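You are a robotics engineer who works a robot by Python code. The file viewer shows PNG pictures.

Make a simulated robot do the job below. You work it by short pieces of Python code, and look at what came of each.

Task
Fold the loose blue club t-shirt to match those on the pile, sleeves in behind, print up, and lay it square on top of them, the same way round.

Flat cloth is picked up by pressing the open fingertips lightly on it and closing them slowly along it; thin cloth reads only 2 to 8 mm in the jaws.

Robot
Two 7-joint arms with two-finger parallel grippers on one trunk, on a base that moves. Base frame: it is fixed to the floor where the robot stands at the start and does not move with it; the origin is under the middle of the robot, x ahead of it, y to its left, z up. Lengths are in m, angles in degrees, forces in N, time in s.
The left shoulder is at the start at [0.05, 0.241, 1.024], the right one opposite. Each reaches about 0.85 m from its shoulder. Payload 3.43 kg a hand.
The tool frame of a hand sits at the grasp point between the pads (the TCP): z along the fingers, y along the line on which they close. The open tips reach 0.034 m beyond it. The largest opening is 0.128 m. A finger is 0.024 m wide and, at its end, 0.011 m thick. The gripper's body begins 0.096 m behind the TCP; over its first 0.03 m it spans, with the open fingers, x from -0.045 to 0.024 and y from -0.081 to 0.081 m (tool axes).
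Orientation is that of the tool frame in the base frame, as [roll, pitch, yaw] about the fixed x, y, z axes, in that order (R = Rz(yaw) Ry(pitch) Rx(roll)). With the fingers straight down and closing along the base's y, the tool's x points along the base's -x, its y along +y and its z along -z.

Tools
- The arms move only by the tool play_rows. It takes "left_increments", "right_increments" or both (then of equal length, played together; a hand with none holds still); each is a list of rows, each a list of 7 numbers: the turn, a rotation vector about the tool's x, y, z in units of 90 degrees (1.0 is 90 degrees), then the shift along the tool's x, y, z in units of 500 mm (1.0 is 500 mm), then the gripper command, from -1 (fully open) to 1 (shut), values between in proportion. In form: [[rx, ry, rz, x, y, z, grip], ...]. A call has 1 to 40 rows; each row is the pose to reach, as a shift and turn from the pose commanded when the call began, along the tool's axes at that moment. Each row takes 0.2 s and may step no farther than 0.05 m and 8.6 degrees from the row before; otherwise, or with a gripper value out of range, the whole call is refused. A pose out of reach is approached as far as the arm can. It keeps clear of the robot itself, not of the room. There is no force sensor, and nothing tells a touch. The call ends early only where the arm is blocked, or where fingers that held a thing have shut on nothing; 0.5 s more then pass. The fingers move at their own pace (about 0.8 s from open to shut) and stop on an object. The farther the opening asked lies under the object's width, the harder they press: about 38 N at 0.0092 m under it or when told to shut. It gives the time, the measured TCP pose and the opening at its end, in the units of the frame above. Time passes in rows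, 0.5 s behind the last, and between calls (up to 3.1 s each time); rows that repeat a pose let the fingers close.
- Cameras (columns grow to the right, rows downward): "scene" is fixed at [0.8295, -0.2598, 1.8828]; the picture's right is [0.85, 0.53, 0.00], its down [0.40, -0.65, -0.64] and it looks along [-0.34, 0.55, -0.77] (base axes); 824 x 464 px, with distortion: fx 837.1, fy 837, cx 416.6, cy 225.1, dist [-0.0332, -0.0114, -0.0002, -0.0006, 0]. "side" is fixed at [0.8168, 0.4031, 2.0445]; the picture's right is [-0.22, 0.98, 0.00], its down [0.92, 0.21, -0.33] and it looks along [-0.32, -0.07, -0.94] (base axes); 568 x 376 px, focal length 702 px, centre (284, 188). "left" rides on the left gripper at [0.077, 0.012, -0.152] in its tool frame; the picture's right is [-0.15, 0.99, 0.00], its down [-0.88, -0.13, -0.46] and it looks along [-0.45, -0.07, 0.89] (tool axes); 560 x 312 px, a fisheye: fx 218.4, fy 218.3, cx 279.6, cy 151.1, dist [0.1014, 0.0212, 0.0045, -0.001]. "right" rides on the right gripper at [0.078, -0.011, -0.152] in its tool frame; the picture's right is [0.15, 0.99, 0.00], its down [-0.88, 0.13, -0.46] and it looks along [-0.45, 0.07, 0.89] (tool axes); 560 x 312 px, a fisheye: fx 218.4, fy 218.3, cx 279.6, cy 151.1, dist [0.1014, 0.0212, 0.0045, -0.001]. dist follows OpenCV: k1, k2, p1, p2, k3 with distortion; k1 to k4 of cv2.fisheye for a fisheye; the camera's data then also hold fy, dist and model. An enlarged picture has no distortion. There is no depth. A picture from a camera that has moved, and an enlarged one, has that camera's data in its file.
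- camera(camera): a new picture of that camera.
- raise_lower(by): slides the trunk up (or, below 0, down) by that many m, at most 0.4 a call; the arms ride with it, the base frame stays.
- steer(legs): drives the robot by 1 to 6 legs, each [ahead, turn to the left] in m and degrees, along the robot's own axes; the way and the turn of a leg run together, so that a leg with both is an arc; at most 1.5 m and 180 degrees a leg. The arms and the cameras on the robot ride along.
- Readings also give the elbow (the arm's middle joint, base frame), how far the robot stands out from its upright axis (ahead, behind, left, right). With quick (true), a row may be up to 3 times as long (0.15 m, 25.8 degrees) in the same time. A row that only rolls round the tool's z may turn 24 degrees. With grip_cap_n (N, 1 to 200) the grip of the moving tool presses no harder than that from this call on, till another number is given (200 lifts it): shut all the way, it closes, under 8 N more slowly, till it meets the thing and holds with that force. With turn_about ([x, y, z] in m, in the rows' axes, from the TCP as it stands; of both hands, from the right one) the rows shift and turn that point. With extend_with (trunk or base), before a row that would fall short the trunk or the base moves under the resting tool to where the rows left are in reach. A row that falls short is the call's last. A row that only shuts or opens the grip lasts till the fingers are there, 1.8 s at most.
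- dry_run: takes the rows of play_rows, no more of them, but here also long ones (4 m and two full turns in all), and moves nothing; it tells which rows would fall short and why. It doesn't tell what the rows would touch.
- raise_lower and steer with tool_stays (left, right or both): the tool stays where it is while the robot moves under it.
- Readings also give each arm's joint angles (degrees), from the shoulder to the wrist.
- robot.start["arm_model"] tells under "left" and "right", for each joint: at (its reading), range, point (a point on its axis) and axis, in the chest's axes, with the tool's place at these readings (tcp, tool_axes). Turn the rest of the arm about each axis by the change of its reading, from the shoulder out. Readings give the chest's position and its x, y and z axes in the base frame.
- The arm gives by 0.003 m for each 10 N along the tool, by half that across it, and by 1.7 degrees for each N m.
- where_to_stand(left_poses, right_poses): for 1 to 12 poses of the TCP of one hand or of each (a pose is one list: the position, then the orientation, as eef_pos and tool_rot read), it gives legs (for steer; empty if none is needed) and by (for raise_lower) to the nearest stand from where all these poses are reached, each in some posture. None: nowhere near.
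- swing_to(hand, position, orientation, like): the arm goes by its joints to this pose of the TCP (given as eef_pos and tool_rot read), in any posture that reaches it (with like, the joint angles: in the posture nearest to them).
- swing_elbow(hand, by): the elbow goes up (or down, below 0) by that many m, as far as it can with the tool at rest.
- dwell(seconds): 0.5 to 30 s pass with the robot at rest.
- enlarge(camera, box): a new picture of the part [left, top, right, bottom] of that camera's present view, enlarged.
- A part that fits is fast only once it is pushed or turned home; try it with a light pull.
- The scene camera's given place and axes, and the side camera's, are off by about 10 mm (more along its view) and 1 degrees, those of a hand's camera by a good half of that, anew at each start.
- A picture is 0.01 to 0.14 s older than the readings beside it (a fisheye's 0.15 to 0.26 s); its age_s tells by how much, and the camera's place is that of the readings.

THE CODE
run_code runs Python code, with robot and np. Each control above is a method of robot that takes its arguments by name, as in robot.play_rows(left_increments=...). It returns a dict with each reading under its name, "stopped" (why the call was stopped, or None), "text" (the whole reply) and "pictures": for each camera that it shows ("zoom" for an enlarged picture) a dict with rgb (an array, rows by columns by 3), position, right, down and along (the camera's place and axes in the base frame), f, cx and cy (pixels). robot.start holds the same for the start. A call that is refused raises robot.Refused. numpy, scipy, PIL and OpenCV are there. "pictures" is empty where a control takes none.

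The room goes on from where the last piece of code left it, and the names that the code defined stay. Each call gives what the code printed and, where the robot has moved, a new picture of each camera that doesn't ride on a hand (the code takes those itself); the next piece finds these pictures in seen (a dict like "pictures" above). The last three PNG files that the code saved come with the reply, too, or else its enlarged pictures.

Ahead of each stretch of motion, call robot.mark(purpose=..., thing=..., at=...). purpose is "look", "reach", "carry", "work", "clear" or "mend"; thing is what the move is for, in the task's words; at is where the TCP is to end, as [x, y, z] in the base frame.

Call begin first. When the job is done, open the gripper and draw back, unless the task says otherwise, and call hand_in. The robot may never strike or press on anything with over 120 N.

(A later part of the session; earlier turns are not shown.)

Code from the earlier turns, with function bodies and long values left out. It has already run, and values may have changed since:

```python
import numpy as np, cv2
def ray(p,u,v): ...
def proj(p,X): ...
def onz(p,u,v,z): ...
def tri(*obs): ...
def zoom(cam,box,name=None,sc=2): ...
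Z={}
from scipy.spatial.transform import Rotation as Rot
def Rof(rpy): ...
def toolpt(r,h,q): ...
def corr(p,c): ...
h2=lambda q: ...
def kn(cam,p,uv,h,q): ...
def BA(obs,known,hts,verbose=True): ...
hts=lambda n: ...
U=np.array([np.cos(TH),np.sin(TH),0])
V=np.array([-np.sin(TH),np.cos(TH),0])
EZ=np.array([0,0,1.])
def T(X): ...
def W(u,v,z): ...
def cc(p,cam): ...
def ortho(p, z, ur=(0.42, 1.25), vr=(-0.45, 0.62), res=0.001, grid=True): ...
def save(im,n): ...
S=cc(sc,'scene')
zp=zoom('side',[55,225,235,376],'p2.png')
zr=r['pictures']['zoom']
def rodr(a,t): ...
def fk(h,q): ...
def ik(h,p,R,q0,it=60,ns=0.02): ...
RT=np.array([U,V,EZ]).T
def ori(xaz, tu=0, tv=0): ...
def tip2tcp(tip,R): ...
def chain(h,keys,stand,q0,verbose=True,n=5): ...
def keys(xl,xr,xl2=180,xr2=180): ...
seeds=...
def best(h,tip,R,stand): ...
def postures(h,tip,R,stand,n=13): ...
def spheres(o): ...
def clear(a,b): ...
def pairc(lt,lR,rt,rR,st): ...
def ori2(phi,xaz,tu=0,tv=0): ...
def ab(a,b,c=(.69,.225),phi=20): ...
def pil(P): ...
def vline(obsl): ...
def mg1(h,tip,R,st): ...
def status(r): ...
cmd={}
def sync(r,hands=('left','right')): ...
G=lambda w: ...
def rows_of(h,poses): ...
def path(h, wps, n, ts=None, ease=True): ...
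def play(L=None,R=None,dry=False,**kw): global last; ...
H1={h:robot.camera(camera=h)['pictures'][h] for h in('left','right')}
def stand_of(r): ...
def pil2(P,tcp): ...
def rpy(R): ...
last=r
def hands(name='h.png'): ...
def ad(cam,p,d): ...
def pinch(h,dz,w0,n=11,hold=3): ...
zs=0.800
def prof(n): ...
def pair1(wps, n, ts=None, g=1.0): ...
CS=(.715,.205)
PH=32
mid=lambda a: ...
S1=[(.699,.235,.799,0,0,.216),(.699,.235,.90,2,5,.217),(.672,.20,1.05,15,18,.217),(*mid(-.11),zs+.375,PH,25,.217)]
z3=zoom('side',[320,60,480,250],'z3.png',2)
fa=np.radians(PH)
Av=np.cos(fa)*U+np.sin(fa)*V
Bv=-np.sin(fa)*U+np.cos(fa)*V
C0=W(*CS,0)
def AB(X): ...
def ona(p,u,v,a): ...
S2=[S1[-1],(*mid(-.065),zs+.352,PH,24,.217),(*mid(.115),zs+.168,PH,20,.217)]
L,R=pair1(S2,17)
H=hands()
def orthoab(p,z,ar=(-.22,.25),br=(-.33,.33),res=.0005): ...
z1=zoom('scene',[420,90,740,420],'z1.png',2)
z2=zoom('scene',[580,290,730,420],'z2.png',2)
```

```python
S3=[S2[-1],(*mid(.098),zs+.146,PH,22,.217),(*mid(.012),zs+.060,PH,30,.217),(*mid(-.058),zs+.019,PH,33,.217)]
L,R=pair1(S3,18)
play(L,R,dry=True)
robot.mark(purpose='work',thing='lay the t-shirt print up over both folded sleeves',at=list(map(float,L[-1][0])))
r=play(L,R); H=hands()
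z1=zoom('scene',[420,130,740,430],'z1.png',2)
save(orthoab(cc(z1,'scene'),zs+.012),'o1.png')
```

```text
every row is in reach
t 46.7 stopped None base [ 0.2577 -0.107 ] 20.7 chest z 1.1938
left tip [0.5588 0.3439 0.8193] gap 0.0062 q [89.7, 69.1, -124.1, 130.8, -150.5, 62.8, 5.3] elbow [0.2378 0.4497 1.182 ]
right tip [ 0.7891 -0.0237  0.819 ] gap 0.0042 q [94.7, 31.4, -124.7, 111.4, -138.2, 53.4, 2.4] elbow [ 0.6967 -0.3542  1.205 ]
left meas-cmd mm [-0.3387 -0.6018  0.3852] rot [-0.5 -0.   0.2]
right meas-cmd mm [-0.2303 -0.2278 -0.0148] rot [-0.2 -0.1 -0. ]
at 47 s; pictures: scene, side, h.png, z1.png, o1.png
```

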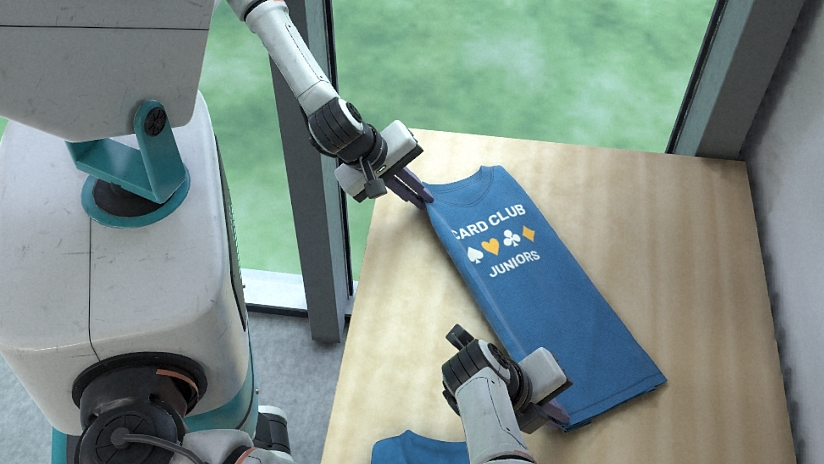

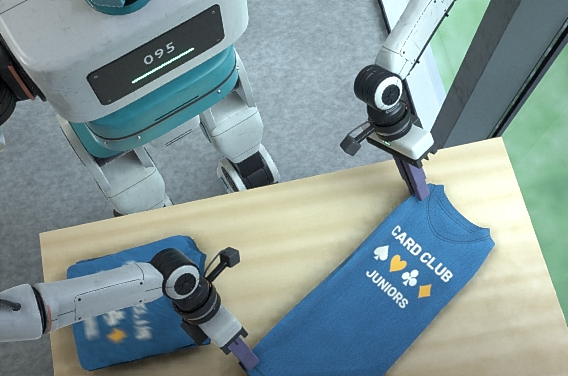

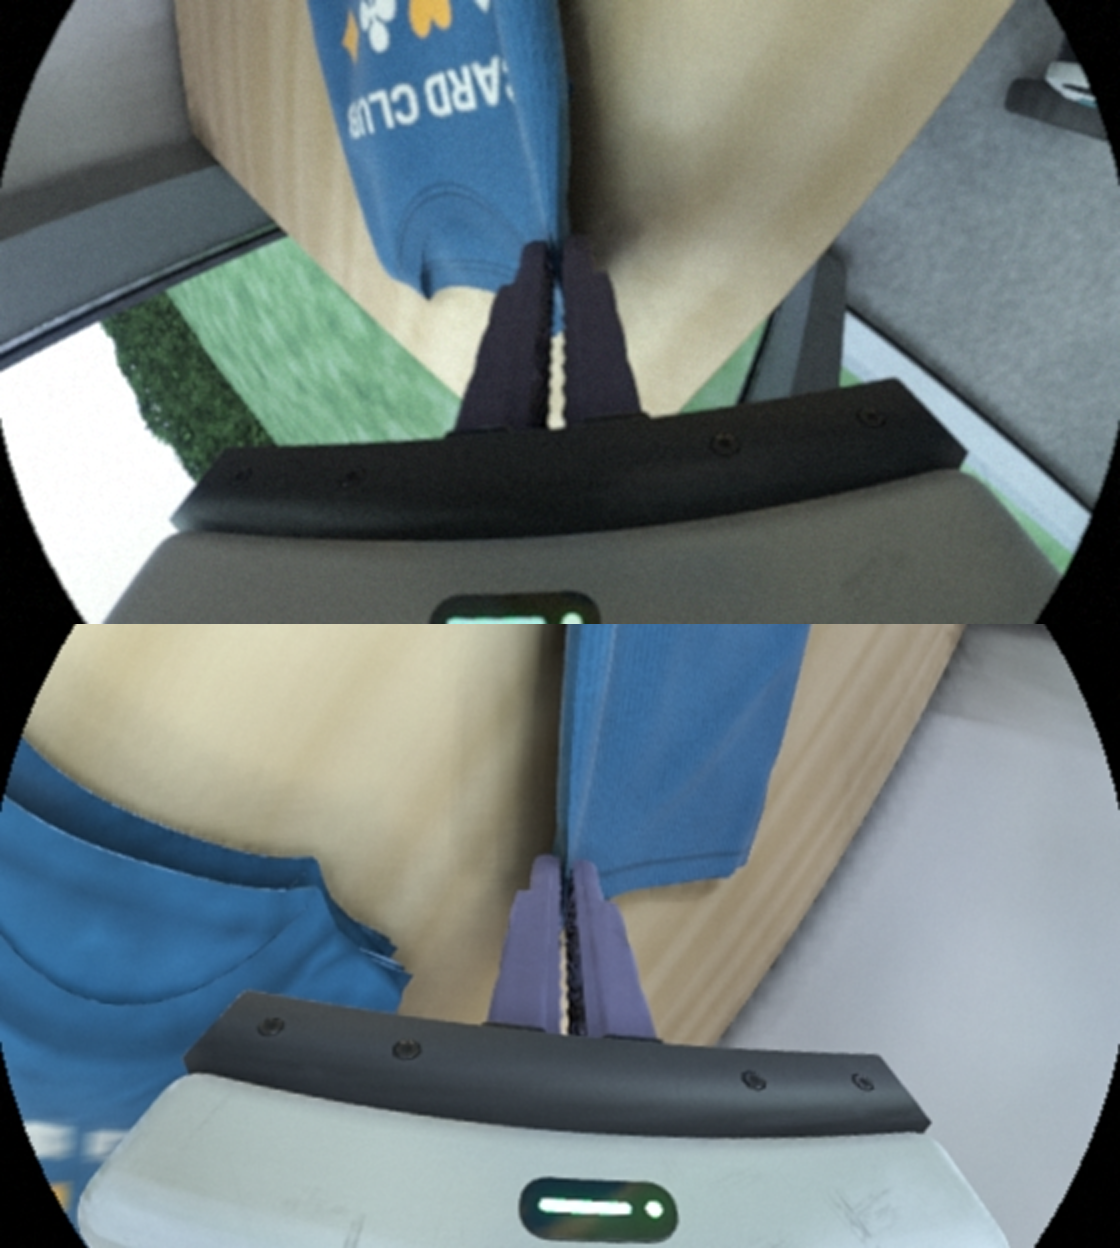

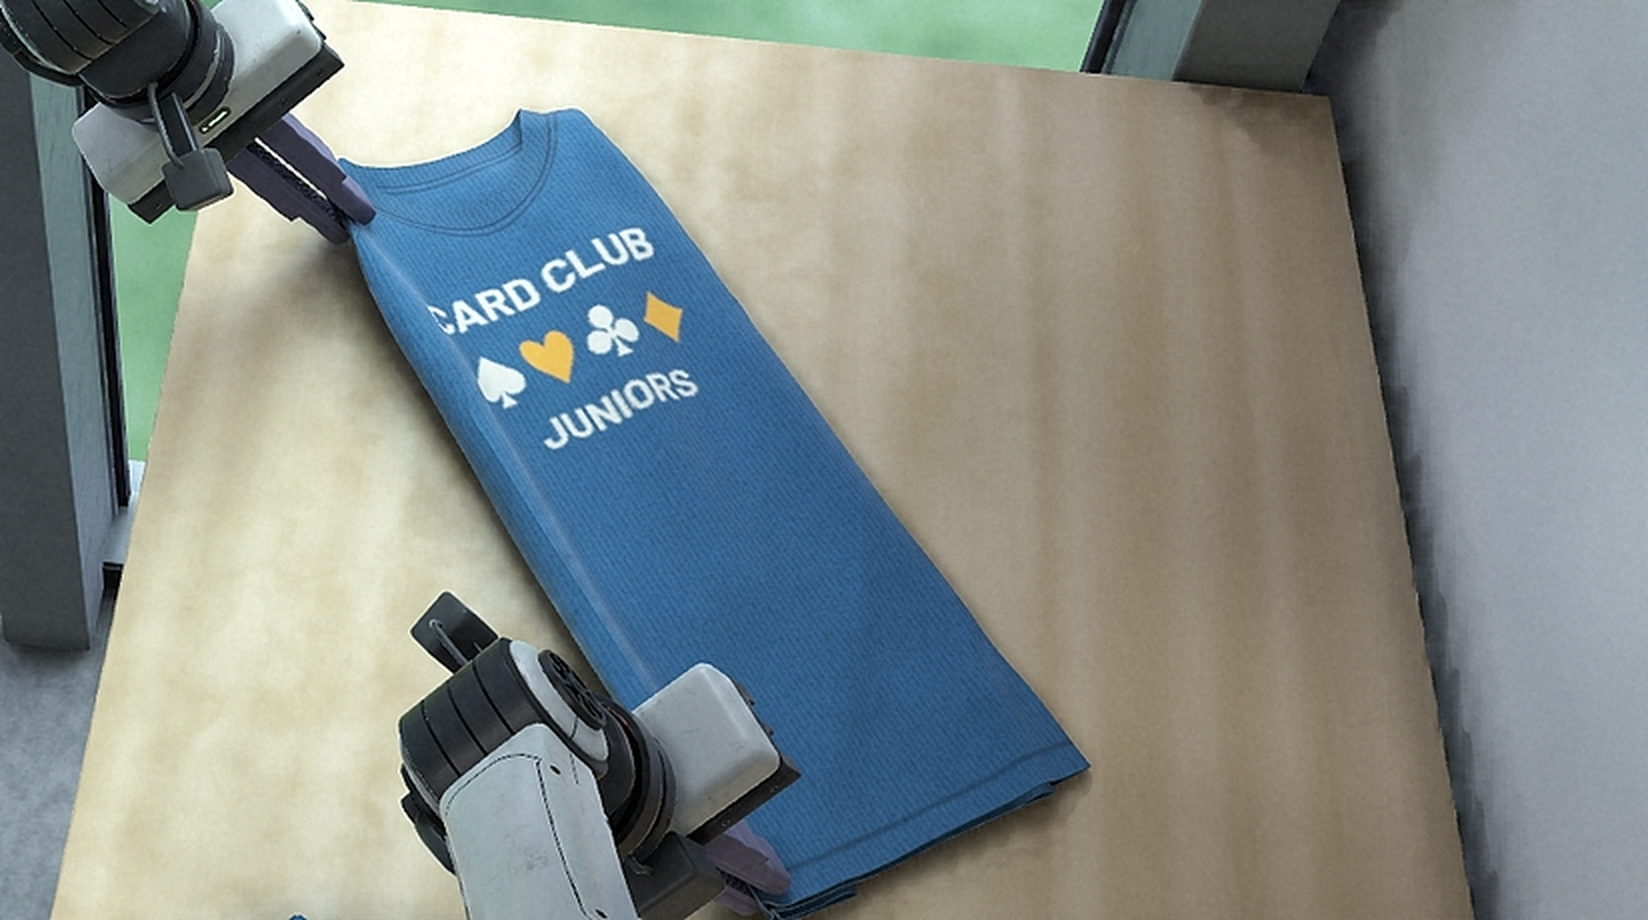

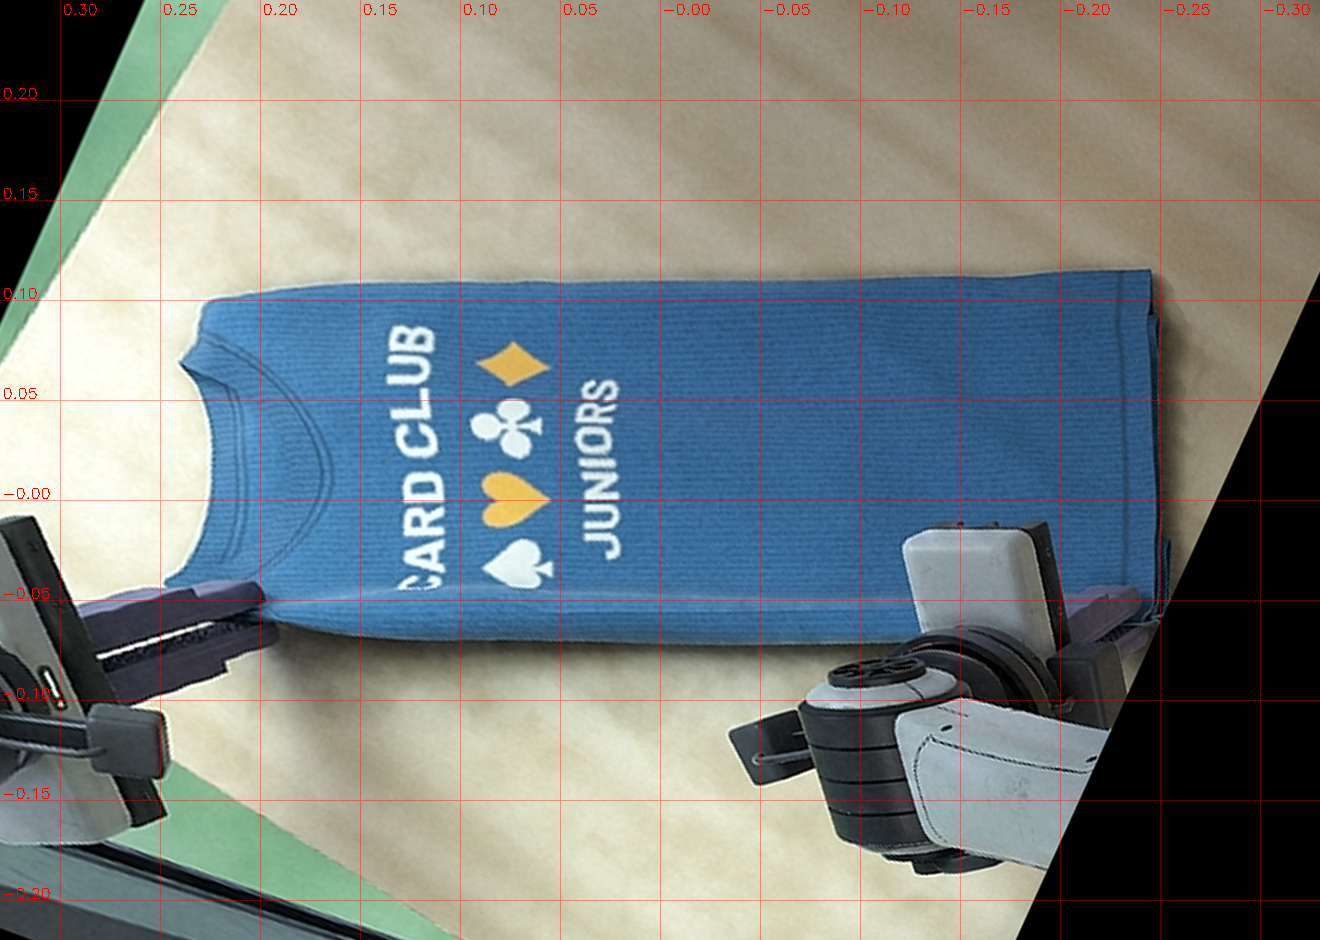

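```python
st=stand_of(last); f=lambda a,b:ab(a,b,CS,PH)
for xl in(180,360):
    print(xl,'pick',[pairc((*f(.088,-.007),zs+.006),ori2(PH,xl,0),(*f(-.058,-.007),zs+.006),ori2(PH,180,t),st) for t in(0,6,12)])
    print(xl,'top',[pairc((*f(.088+da,-.007+db),zs+.30),ori2(PH,xl,0),(*f(-.058+da,-.007+db),zs+.30),ori2(PH,180,8),st) for da,db in((0,0),(-.08,-.04),(-.12,-.05))])
for hd in(-12,-18,-24,-30):
    s2=(st[0],st[1],hd,st[3])
    print(hd,'start',pairc((.718,-.06,zs+.29),ori(360,0),(.572,-.06,zs+.29),ori(180,8),s2),'end',[pairc((.718,-.285,zs+.06),ori(360,0,tv),(.572,-.285,zs+.06),ori(180,8,tv),s2) for tv in(0,15,25)])
```

```text
180 pick [[-0.015, -0.016, 9.828], [0.004, 0.001, 13.866], [0.022, 0.019, 16.9]]
180 top [[-0.021, -0.021, 12.775], [0.026, 0.026, 22.912], [0.026, 0.026, 26.034]]
360 pick [None, None, None]
360 top [None, None, None]
-12 start None end [None, None, None]
-18 start None end [None, None, None]
-24 start None end [None, None, None]
-30 start None end [None, None, None]
at 47 s; pictures: none, as the robot has not moved
```

```python
seeds['left'][0]=np.radians([90,10,-95,90,-85,80,50])
xl=360
print(xl,'pick',[pairc((*f(.088,-.007),zs+.006),ori2(PH,xl,0),(*f(-.058,-.007),zs+.006),ori2(PH,180,t),st) for t in(0,6,12)])
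print(xl,'top',[pairc((*f(.088+da,-.007+db),zs+.30),ori2(PH,xl,0),(*f(-.058+da,-.007+db),zs+.30),ori2(PH,180,8),st) for da,db in((0,0),(-.08,-.04),(-.12,-.05))])
for hd in(-12,-18,-24,-30):
    s2=(st[0],st[1],hd,st[3])
    print(hd,'start',pairc((.718,-.06,zs+.29),ori(360,0),(.572,-.06,zs+.29),ori(180,8),s2),'end',[pairc((.718,-.285,zs+.06),ori(360,0,tv),(.572,-.285,zs+.06),ori(180,8,tv),s2) for tv in(0,15,25)])
print(np.round(np.degrees(best('left',(*f(.088,-.007),zs+.006),ori2(PH,360,0),st)[1])),np.round(np.degrees(best('right',(*f(-.058,-.007),zs+.006),ori2(PH,180,6),st)[1])))
def leave(h,b,xa,goal,Rg,w):
    p,R,g=cmd[h]; tip=T(p+.034*R[:,2]); 
    return tip,R
tl,Rl=leave('left',0,0,0,0,0); tr,Rr_=leave('right',0,0,0,0,0)
back=np.array([-np.cos(fa),-np.sin(fa),0])
def rel(h,goal,Rg,via):
    p,R,g=cmd[h]; tip=T(p+.034*R[:,2]); cmd[h]=(p,R,G(.028))
    Q=path(h,[(tip+.03*back+[0,0,.035],R,G(.028)),(via,Rot.from_rotvec(.5*Rot.from_matrix(Rg@R.T).as_rotvec()).as_matrix()@R,G(.05)),(goal,Rg,G(.068))],24,ts=[.2,.58,1])
    cmd[h]=(p,R,g)
    return [(p,R,G(.028))]+Q
L=rel('left',(*f(.088,-.007),zs+.065),ori2(PH,360,0),(*f(.02,.12),zs+.095))
R=rel('right',(*f(-.058,-.007),zs+.065),ori2(PH,180,7),(*f(-.085,-.14),zs+.085))
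play(L,R,dry=True)
```

```text
360 pick [[-0.015, -0.016, 9.828], [0.004, 0.001, 13.866], [0.022, 0.019, 16.9]]
360 top [[-0.022, -0.022, 12.932], [0.041, 0.035, 23.786], [0.057, 0.05, 26.932]]
-12 start [0.073, 0.069, 18.667] end [[0.074, 0.074, 13.764], None, None]
-18 start [0.076, 0.073, 13.491] end [[0.078, 0.078, 19.006], [0.072, 0.072, 9.146], None]
-24 start [0.073, 0.073, 8.45] end [[0.078, 0.078, 24.278], [0.077, 0.077, 19.094], [0.071, 0.067, 6.787]]
-30 start None end [[0.078, 0.078, 29.562], [0.078, 0.078, 25.52], [0.077, 0.077, 15.248]]
[ 80.   7. -94.  34. -91.  78.  39.] [  80.  -10. -100.   62. -100.   75. -117.]
every row is in reach
at 47 s; pictures: scene, side
```

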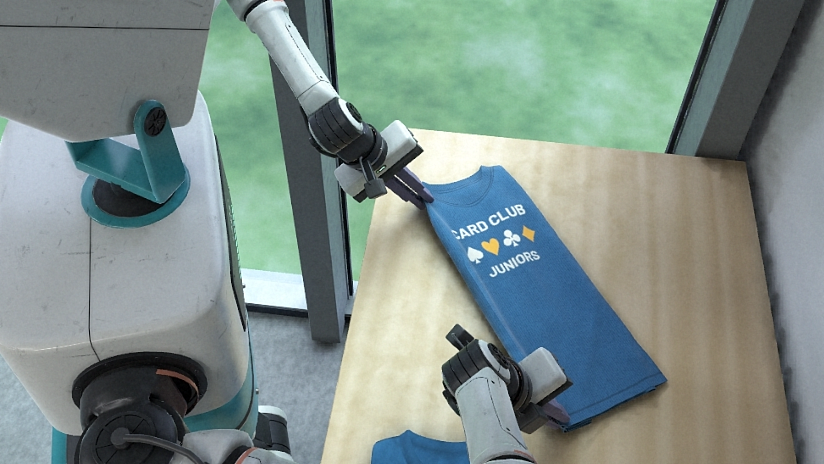

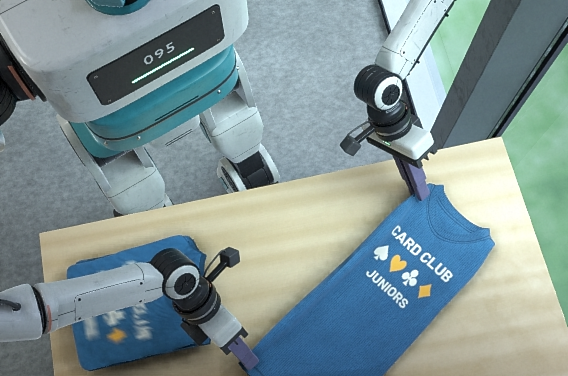

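```python
L=rel('left',(*f(.086,-.007),zs+.065),ori2(PH,360,0),(*f(.02,.12),zs+.095))
R=rel('right',(*f(-.058,-.007),zs+.065),ori2(PH,180,15),(*f(-.085,-.14),zs+.085))
Rc=RT@rodr([0,0,1],np.radians(st[2])); pc=W(st[0],st[1],st[3])
def simclear(L,R,r):
    st_=stand_of(r); Rc=RT@rodr([0,0,1],np.radians(st_[2])); pc=W(st_[0],st_[1],st_[3])
    q={h:np.radians(r[h+'_joint angles']) for h in('left','right')}; out=[]
    for a,b in zip(L,R):
        o={}
        for h,x in(('left',a),('right',b)):
            q[h],e,P=ik(h,Rc.T@(x[0]-pc),Rc.T@x[1],q[h],it=8,ns=.003); o[h]=(e,q[h],P@Rc.T+pc,x[0],x[1])
        out.append(clear(o['left'],o['right']))
    print(np.round(out,3),np.round(np.degrees(q['left'])),np.round(np.degrees(q['right'])))
simclear(L,R,last)
d=play(L,R,dry=True)
if 'every row' in d['text']:
    robot.mark(purpose='clear',thing='let go of the folded side of the t-shirt',at=list(map(float,L[6][0])))
    r=play(L[:1],R[:1])
    robot.mark(purpose='reach',thing='middle of the t-shirt, at both edges',at=list(map(float,W(*f(.086,-.007),zs+.04))))
    r=play(L[1:],R[1:]); H=hands()
    z1=zoom('scene',[420,140,740,440],'z1.png',2)
    save(orthoab(cc(z1,'scene'),zs+.012),'o1.png')
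```

```text
[0.23  0.231 0.234 0.236 0.236 0.233 0.228 0.217 0.202 0.189 0.184 0.177 0.161 0.135 0.108 0.086 0.068 0.056 0.052 0.057 0.069 0.076 0.054 0.039 0.034] [ 84.  10. -91.  42. -92.  85.  43.] [  96.   -7. -110.   78.  -94.   67. -104.]
every row is in reach
t 47.9 stopped None base [ 0.2577 -0.107 ] 20.7 chest z 1.1938
left tip [0.5585 0.3443 0.8188] gap 0.0281 q [89.3, 69.1, -124.1, 130.9, -151.5, 63.1, 5.9] elbow [0.2378 0.4497 1.181 ]
right tip [ 0.7895 -0.0237  0.8191] gap 0.0281 q [94.7, 31.4, -124.7, 111.3, -138.0, 53.4, 2.3] elbow [ 0.6967 -0.3542  1.205 ]
left meas-cmd mm [-0.7925 -0.3919 -0.2148] rot [-0.1 -0.1  0.2]
right meas-cmd mm [ 0.2167 -0.2142  0.1852] rot [-0.3 -0.1 -0. ]
t 53.3 stopped None base [ 0.2577 -0.107 ] 20.7 chest z 1.1928
left tip [0.7909 0.2449 0.8649] gap 0.0684 q [85.0, 10.5, -92.2, 41.7, -90.7, 84.3, 42.7] elbow [0.4943 0.2826 1.165 ]
right tip [0.6689 0.168  0.8646] gap 0.0666 q [103.1, -10.4, -118.5, 78.0, -85.4, 59.3, -103.4] elbow [ 0.6409 -0.1389  1.252 ]
left meas-cmd mm [-0.708   0.3294 -0.1   ] rot [-0.2  0.  -0. ]
right meas-cmd mm [-0.728  -0.2192 -0.4415] rot [-0.  -0.2 -0.2]
at 53 s; pictures: scene, side, h.png, z1.png, o1.png
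```

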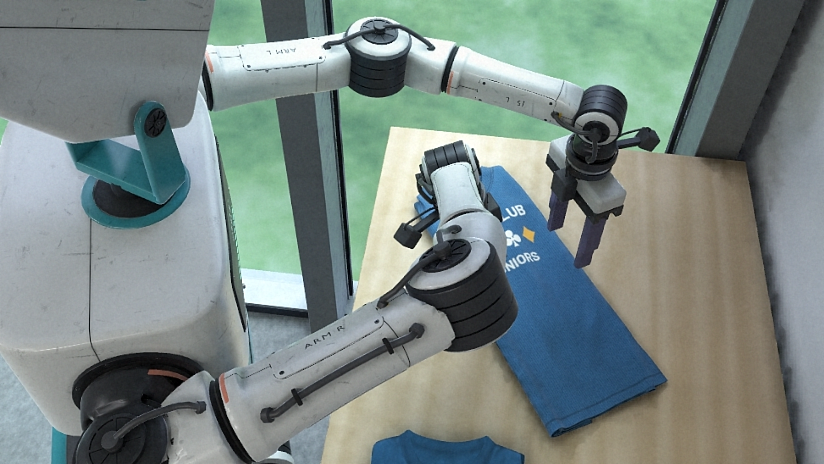

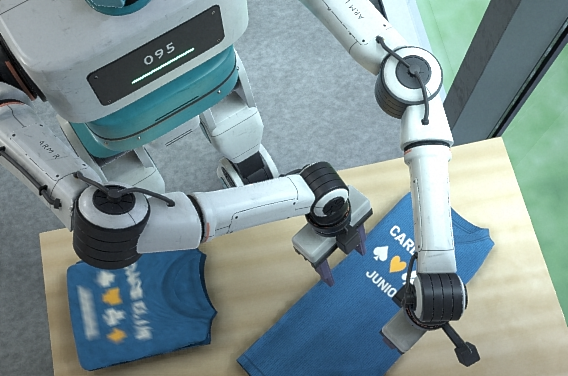

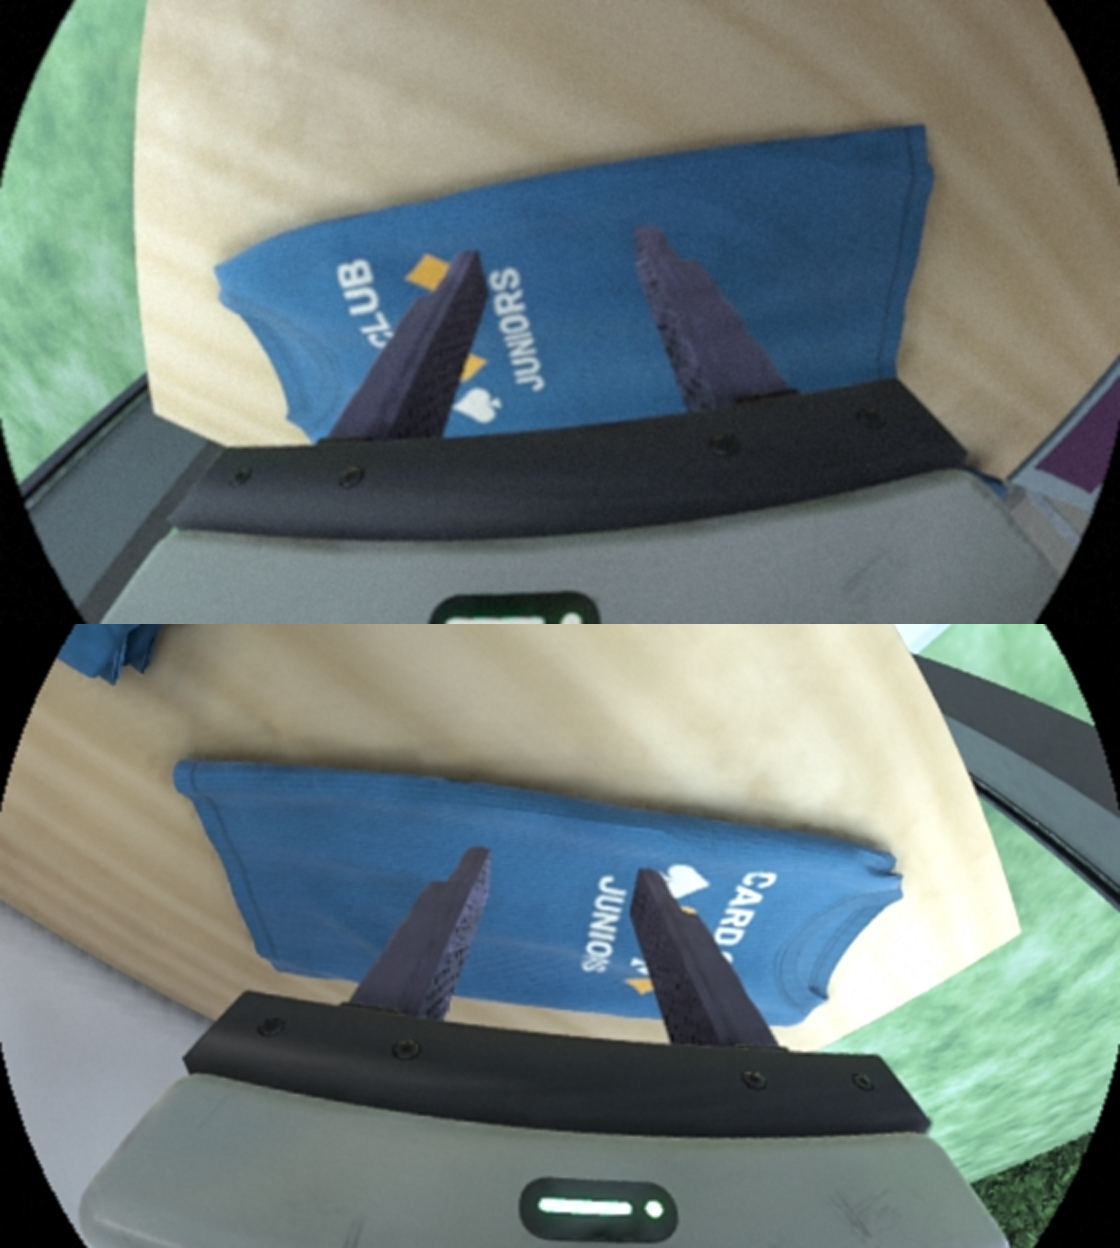

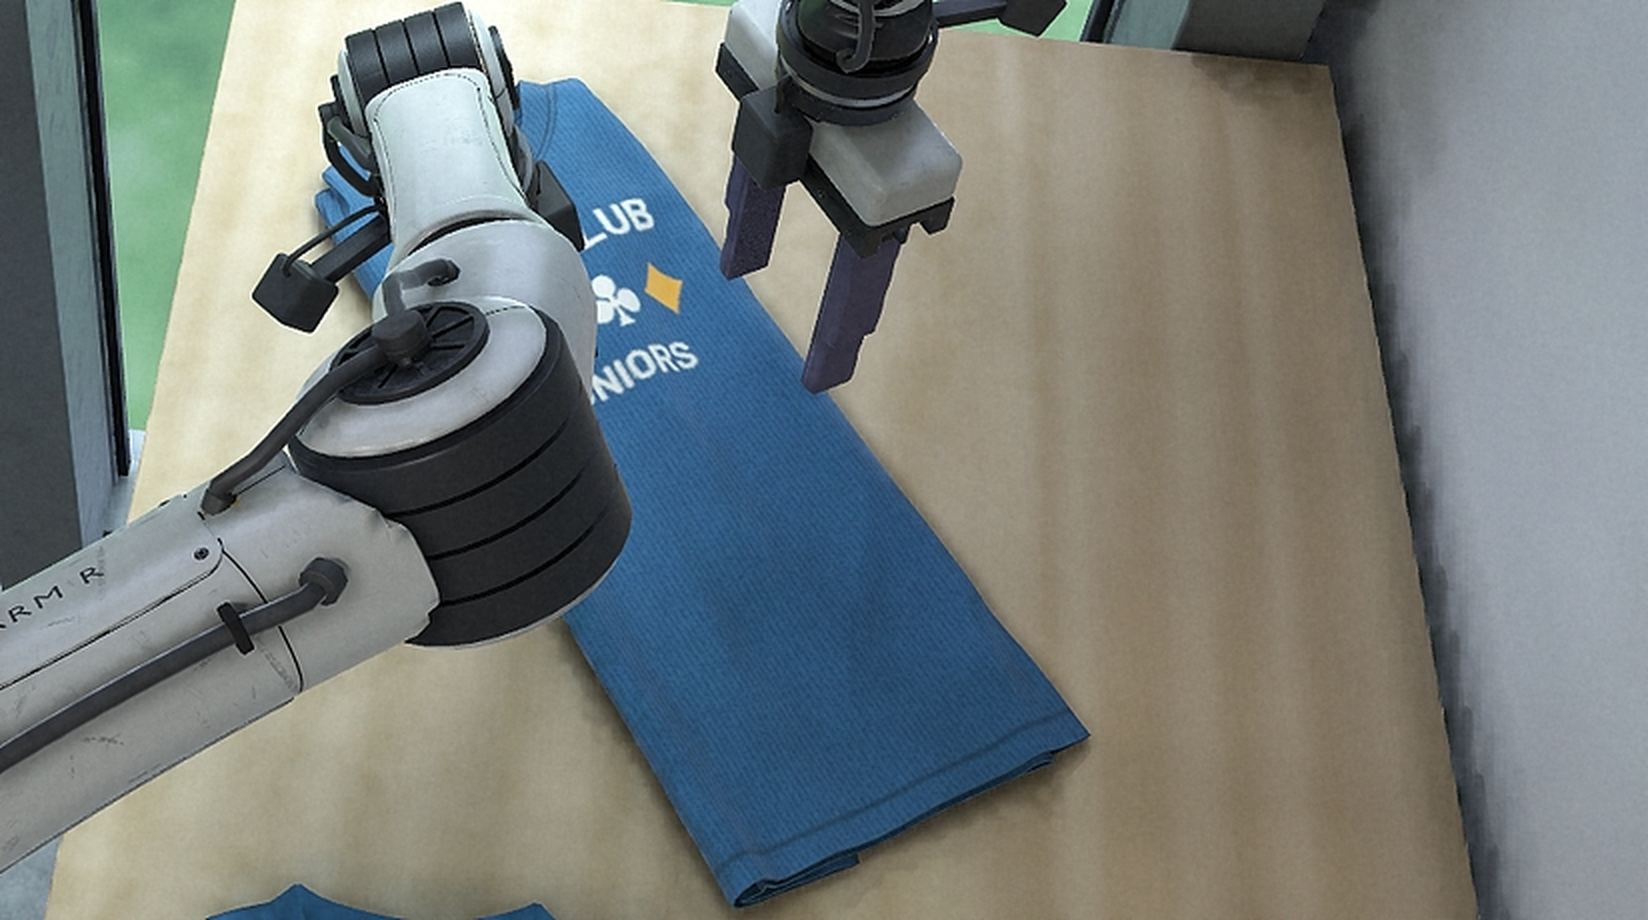

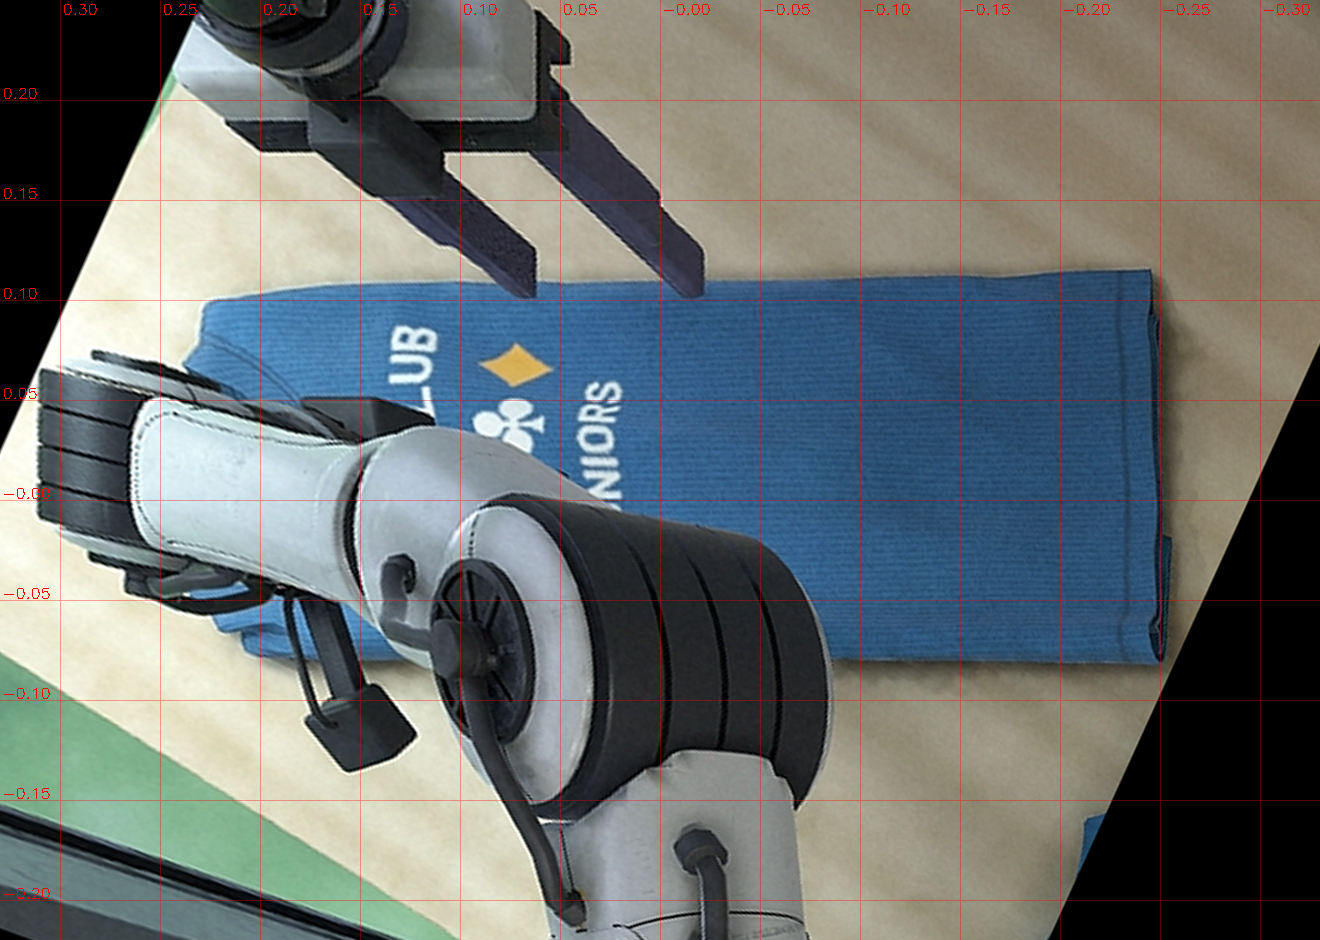

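```python
z2=zoom('side',[225,165,520,376],'z2.png',2)
save(np.vstack([orthoab(cc(z2,'side'),zs+.012,ar=(-.14,.16)),orthoab(cc(H['right'],'right'),zs+.012,ar=(-.14,.16))]),'o1.png')
z3=zoom('side',[400,170,510,260],'z3.png',2)
print('clear now',clear(*[(0,None,fk(h,np.radians(last[h+'_joint angles']))[2]@Rc.T+pc,cmd[h][0],cmd[h][1]) for h in('left','right')]))
# pile top: diamond and heart from earlier pictures
ZP=cc(zp,'side'); HR1=cc(H1['right'],'right'); HL1=cc(H1['left'],'left')
for n,a,b,c in(('diamond',(427,548),(305,746-624),(241,286)),('heart',(405,360),(322,699-624),(233,245))):
    X,e=tri((ZP,*h2(a)),(HR1,*h2(b)),(HL1,*h2(c))); print(n,T(X),e)
X,e=tri((ZP,*h2((847,147))),(cc(zr,'right'),*h2((846,523))),(cc(Z['c'],'scene'),*h2((512,627)))); print('collar near',T(X),e)
X,e=tri((ZP,*h2((916,432))),(cc(Z['c'],'scene'),*h2((1099,672)))); print('collar far',T(X),e)
```

```text
clear now 0.03514765335365249
diamond [ 0.6982 -0.24    0.834 ] [0.0006, 0.0014, 0.0009]
heart [ 0.6297 -0.2408  0.8333] [0.003, 0.0027, 0.0057]
collar near [ 0.5865 -0.0726  0.8258] [0.0012, 0.0006, 0.0007]
collar far [ 0.6924 -0.0672  0.8254] [0.0011, 0.0011]
at 53 s; pictures: z2.png, o1.png, z3.png
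```

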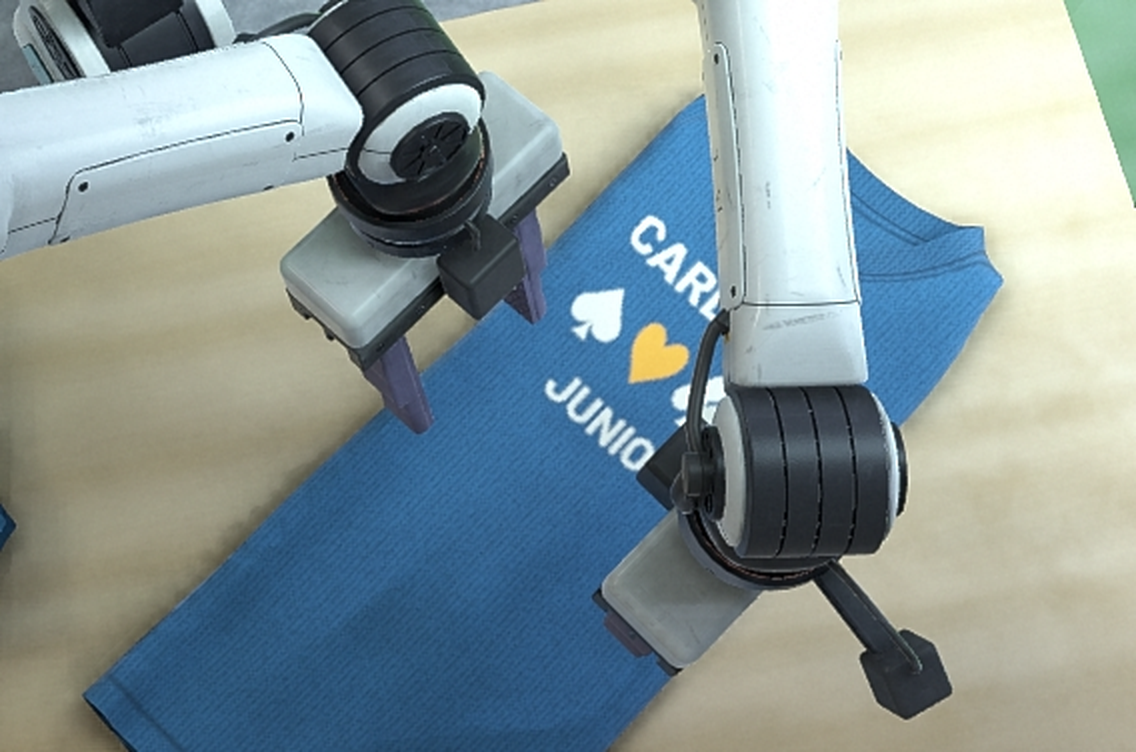

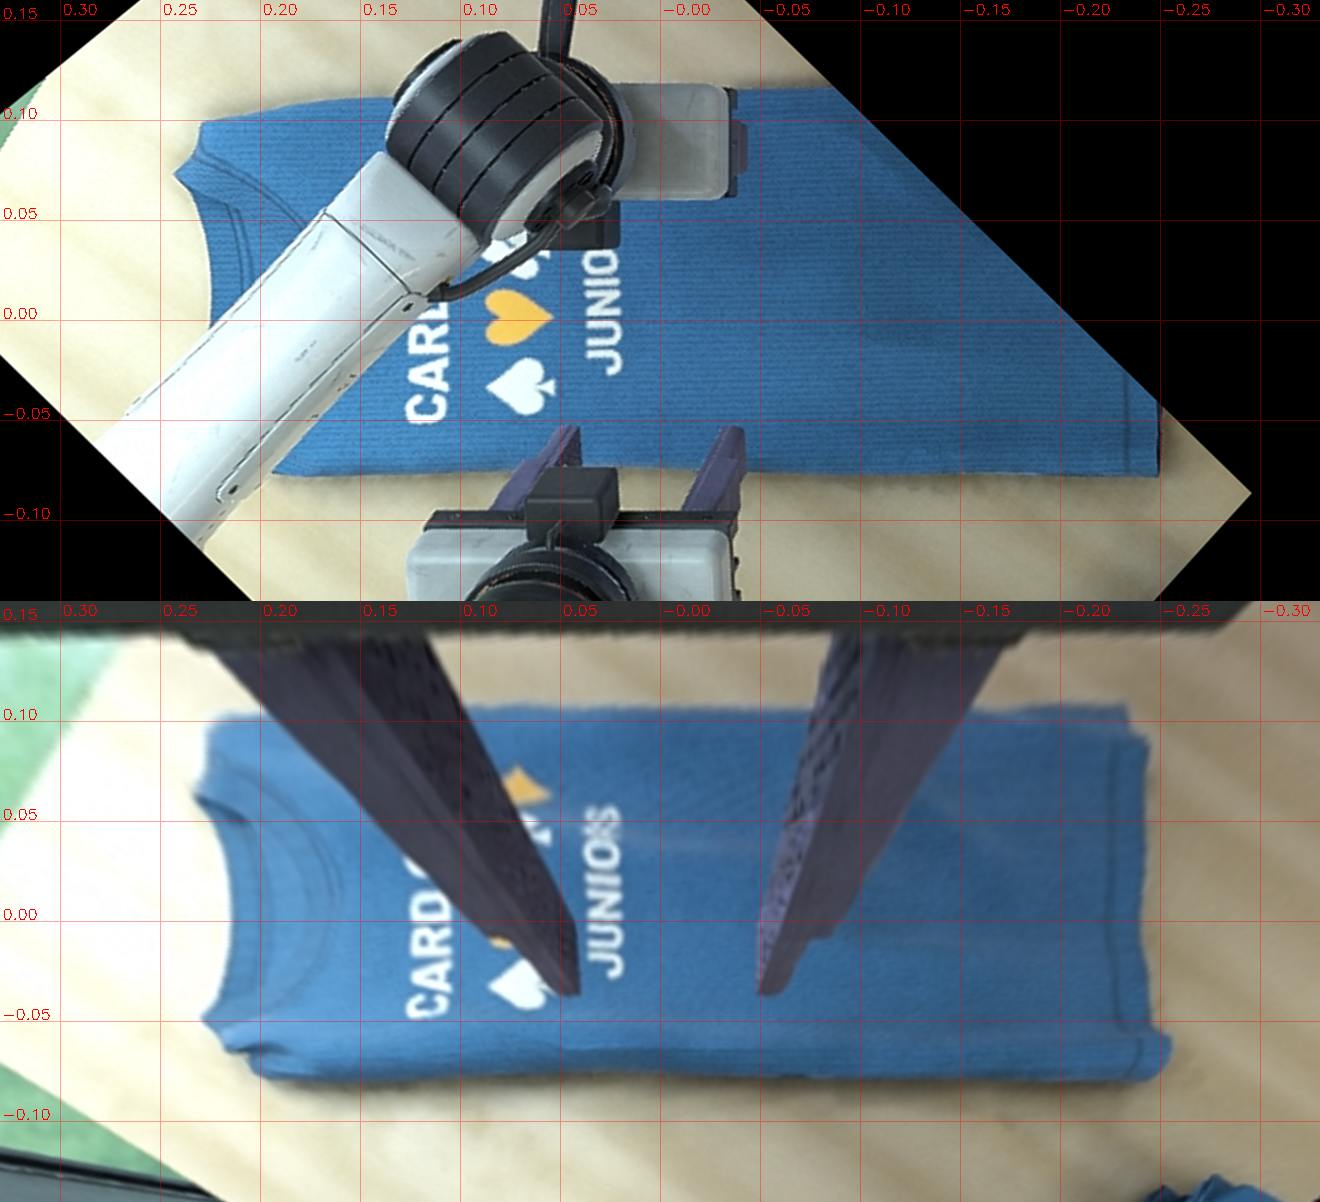

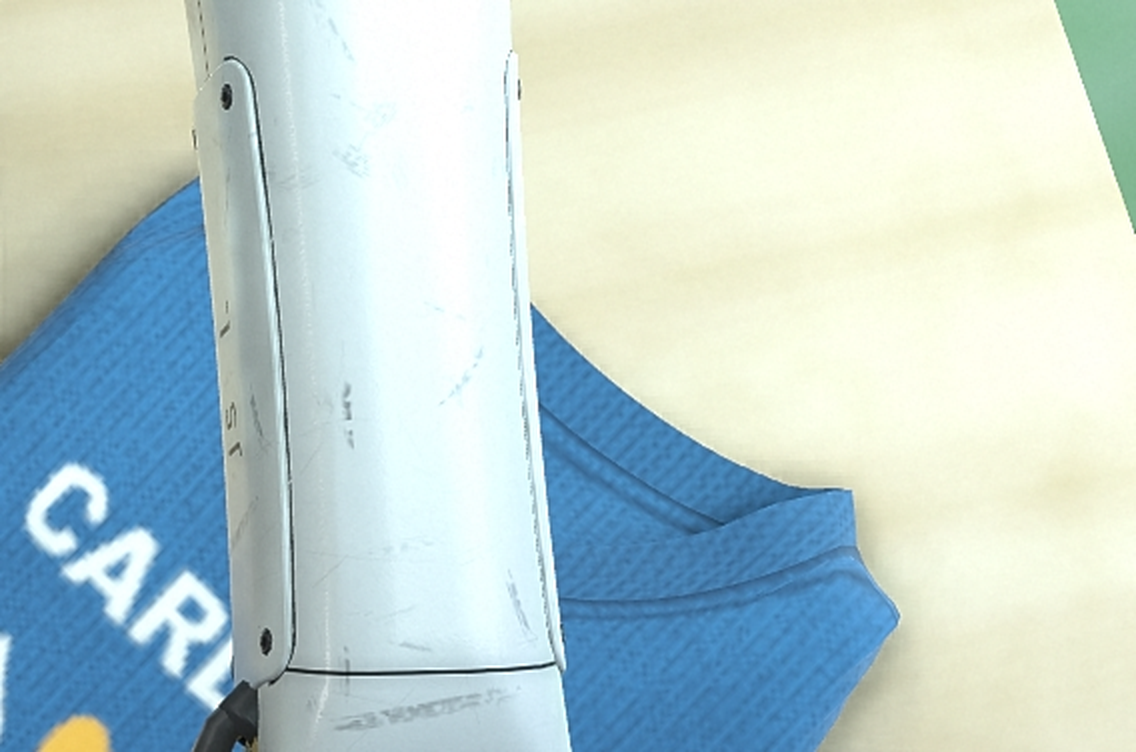

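```python
L=path('left',[((*f(.087,-.008),.8025),ori2(PH,360,0),G(.068))],8)
R=path('right',[((*f(-.054,-.008),.805),ori2(PH,180,15),G(.068))],8)
simclear(L,R,last)
d=play(L,R,dry=True)
if 'every row' in d['text']:
    r=play(L,R); H=hands()
```

```text
[0.034 0.033 0.032 0.031 0.029 0.028 0.026 0.026] [ 79.   7. -94.  34. -92.  78.  39.] [  92.  -11. -118.   73.  -95.   59. -103.]
every row is in reach
t 55.8 stopped None base [ 0.2577 -0.107 ] 20.7 chest z 1.1976
left tip [0.7928 0.2443 0.8043] gap 0.0673 q [78.8, 6.0, -93.4, 32.5, -92.0, 78.3, 38.5] elbow [0.5   0.259 1.136]
right tip [0.6729 0.1696 0.8072] gap 0.0666 q [93.0, -11.2, -119.7, 72.9, -94.0, 57.8, -102.7] elbow [ 0.6434 -0.1335  1.203 ]
left meas-cmd mm [-0.1448  0.0801  1.8   ] rot [-0.2  0.1  0.1]
right meas-cmd mm [-0.6678 -0.0276  2.1585] rot [ 0.2 -0.1 -0.1]
at 56 s; pictures: scene, side, h.png
```

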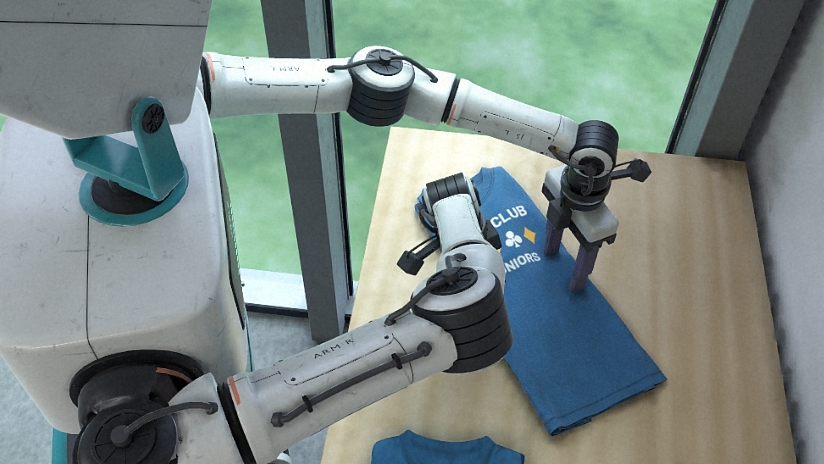

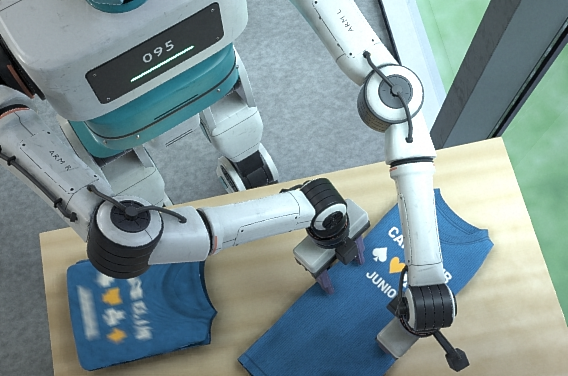

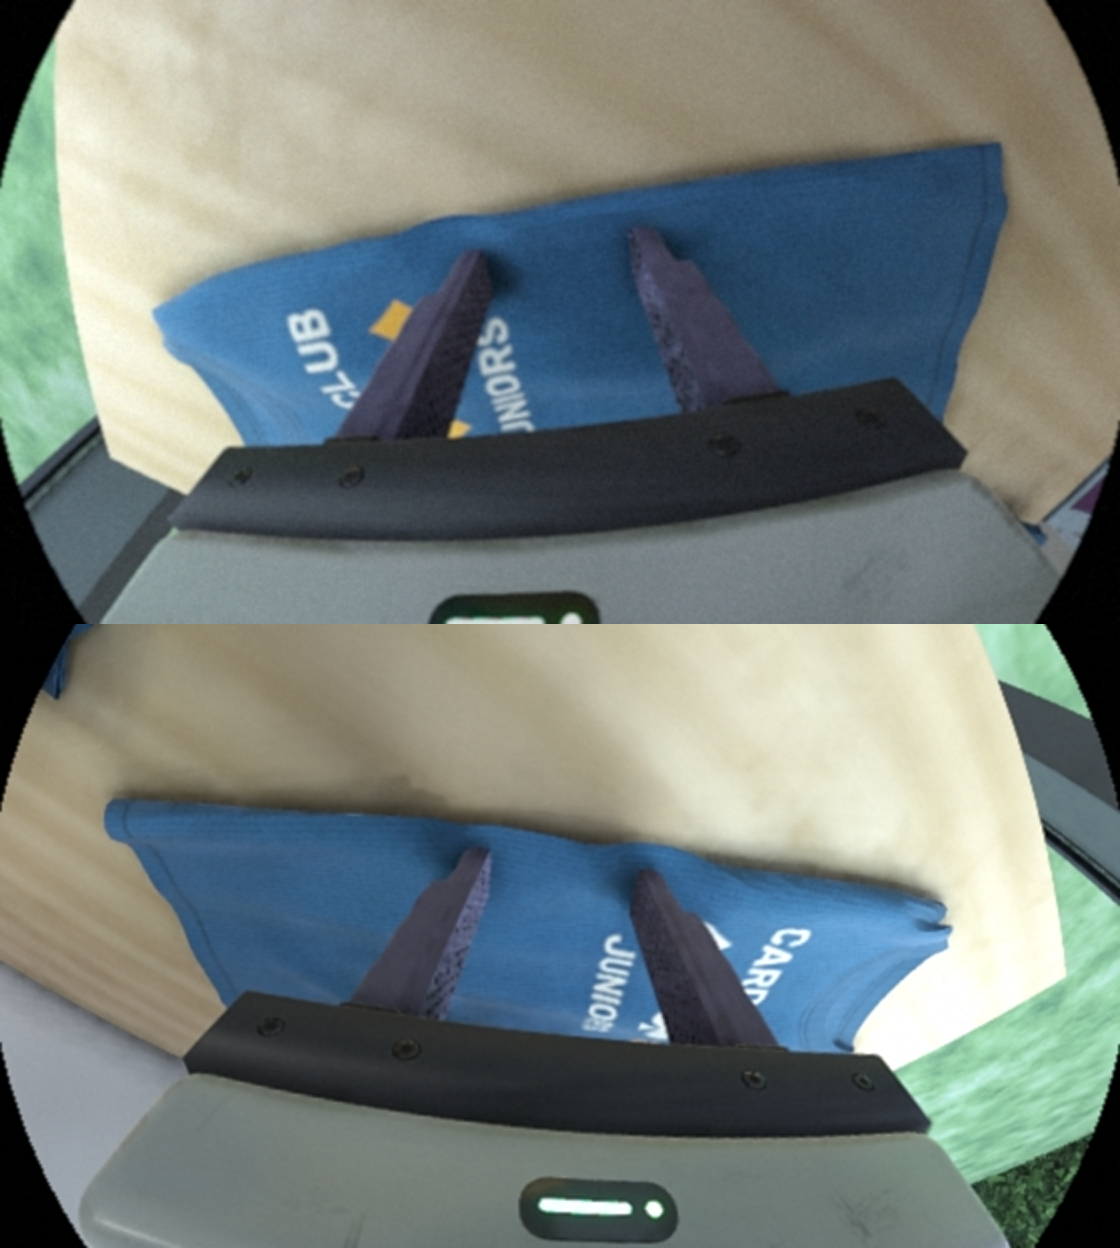

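```python
robot.mark(purpose='work',thing='pinch the t-shirt across its middle',at=list(map(float,cmd['left'][0])))
def pinch2(h,dz,w0,n=16):
    p,R,g=cmd[h]; Q=[]
    for i,w in enumerate(np.linspace(w0,0,n+1)[1:]): Q.append((p+EZ*dz*min(1,.6+.4*(i+1)/n),R,G(w)))
    return Q+[Q[-1]]
r=play(pinch2('left',-.0014,.068),pinch2('right',-.0012,.068)); H=hands()
z1=zoom('scene',[480,190,660,340],'z1.png',2)
z2=zoom('side',[290,220,440,350],'z2.png',2)
```

```text
t 77.1 stopped None base [ 0.2577 -0.107 ] 20.7 chest z 1.1976
left tip [0.7928 0.2438 0.804 ] gap 0.0073 q [78.8, 6.4, -93.5, 33.5, -92.2, 78.0, 39.1] elbow [0.4995 0.2604 1.136 ]
right tip [0.674  0.1694 0.8072] gap 0.0075 q [92.8, -11.1, -119.5, 72.4, -93.6, 58.0, -103.3] elbow [ 0.6443 -0.1339  1.202 ]
left meas-cmd mm [-0.3059 -0.5065  2.9   ] rot [ 0.  -0.1  0.1]
right meas-cmd mm [ 0.4985 -0.1264  3.3585] rot [-0.  -0.  -0.2]
at 77 s; pictures: scene, side, h.png, z1.png, z2.png
```

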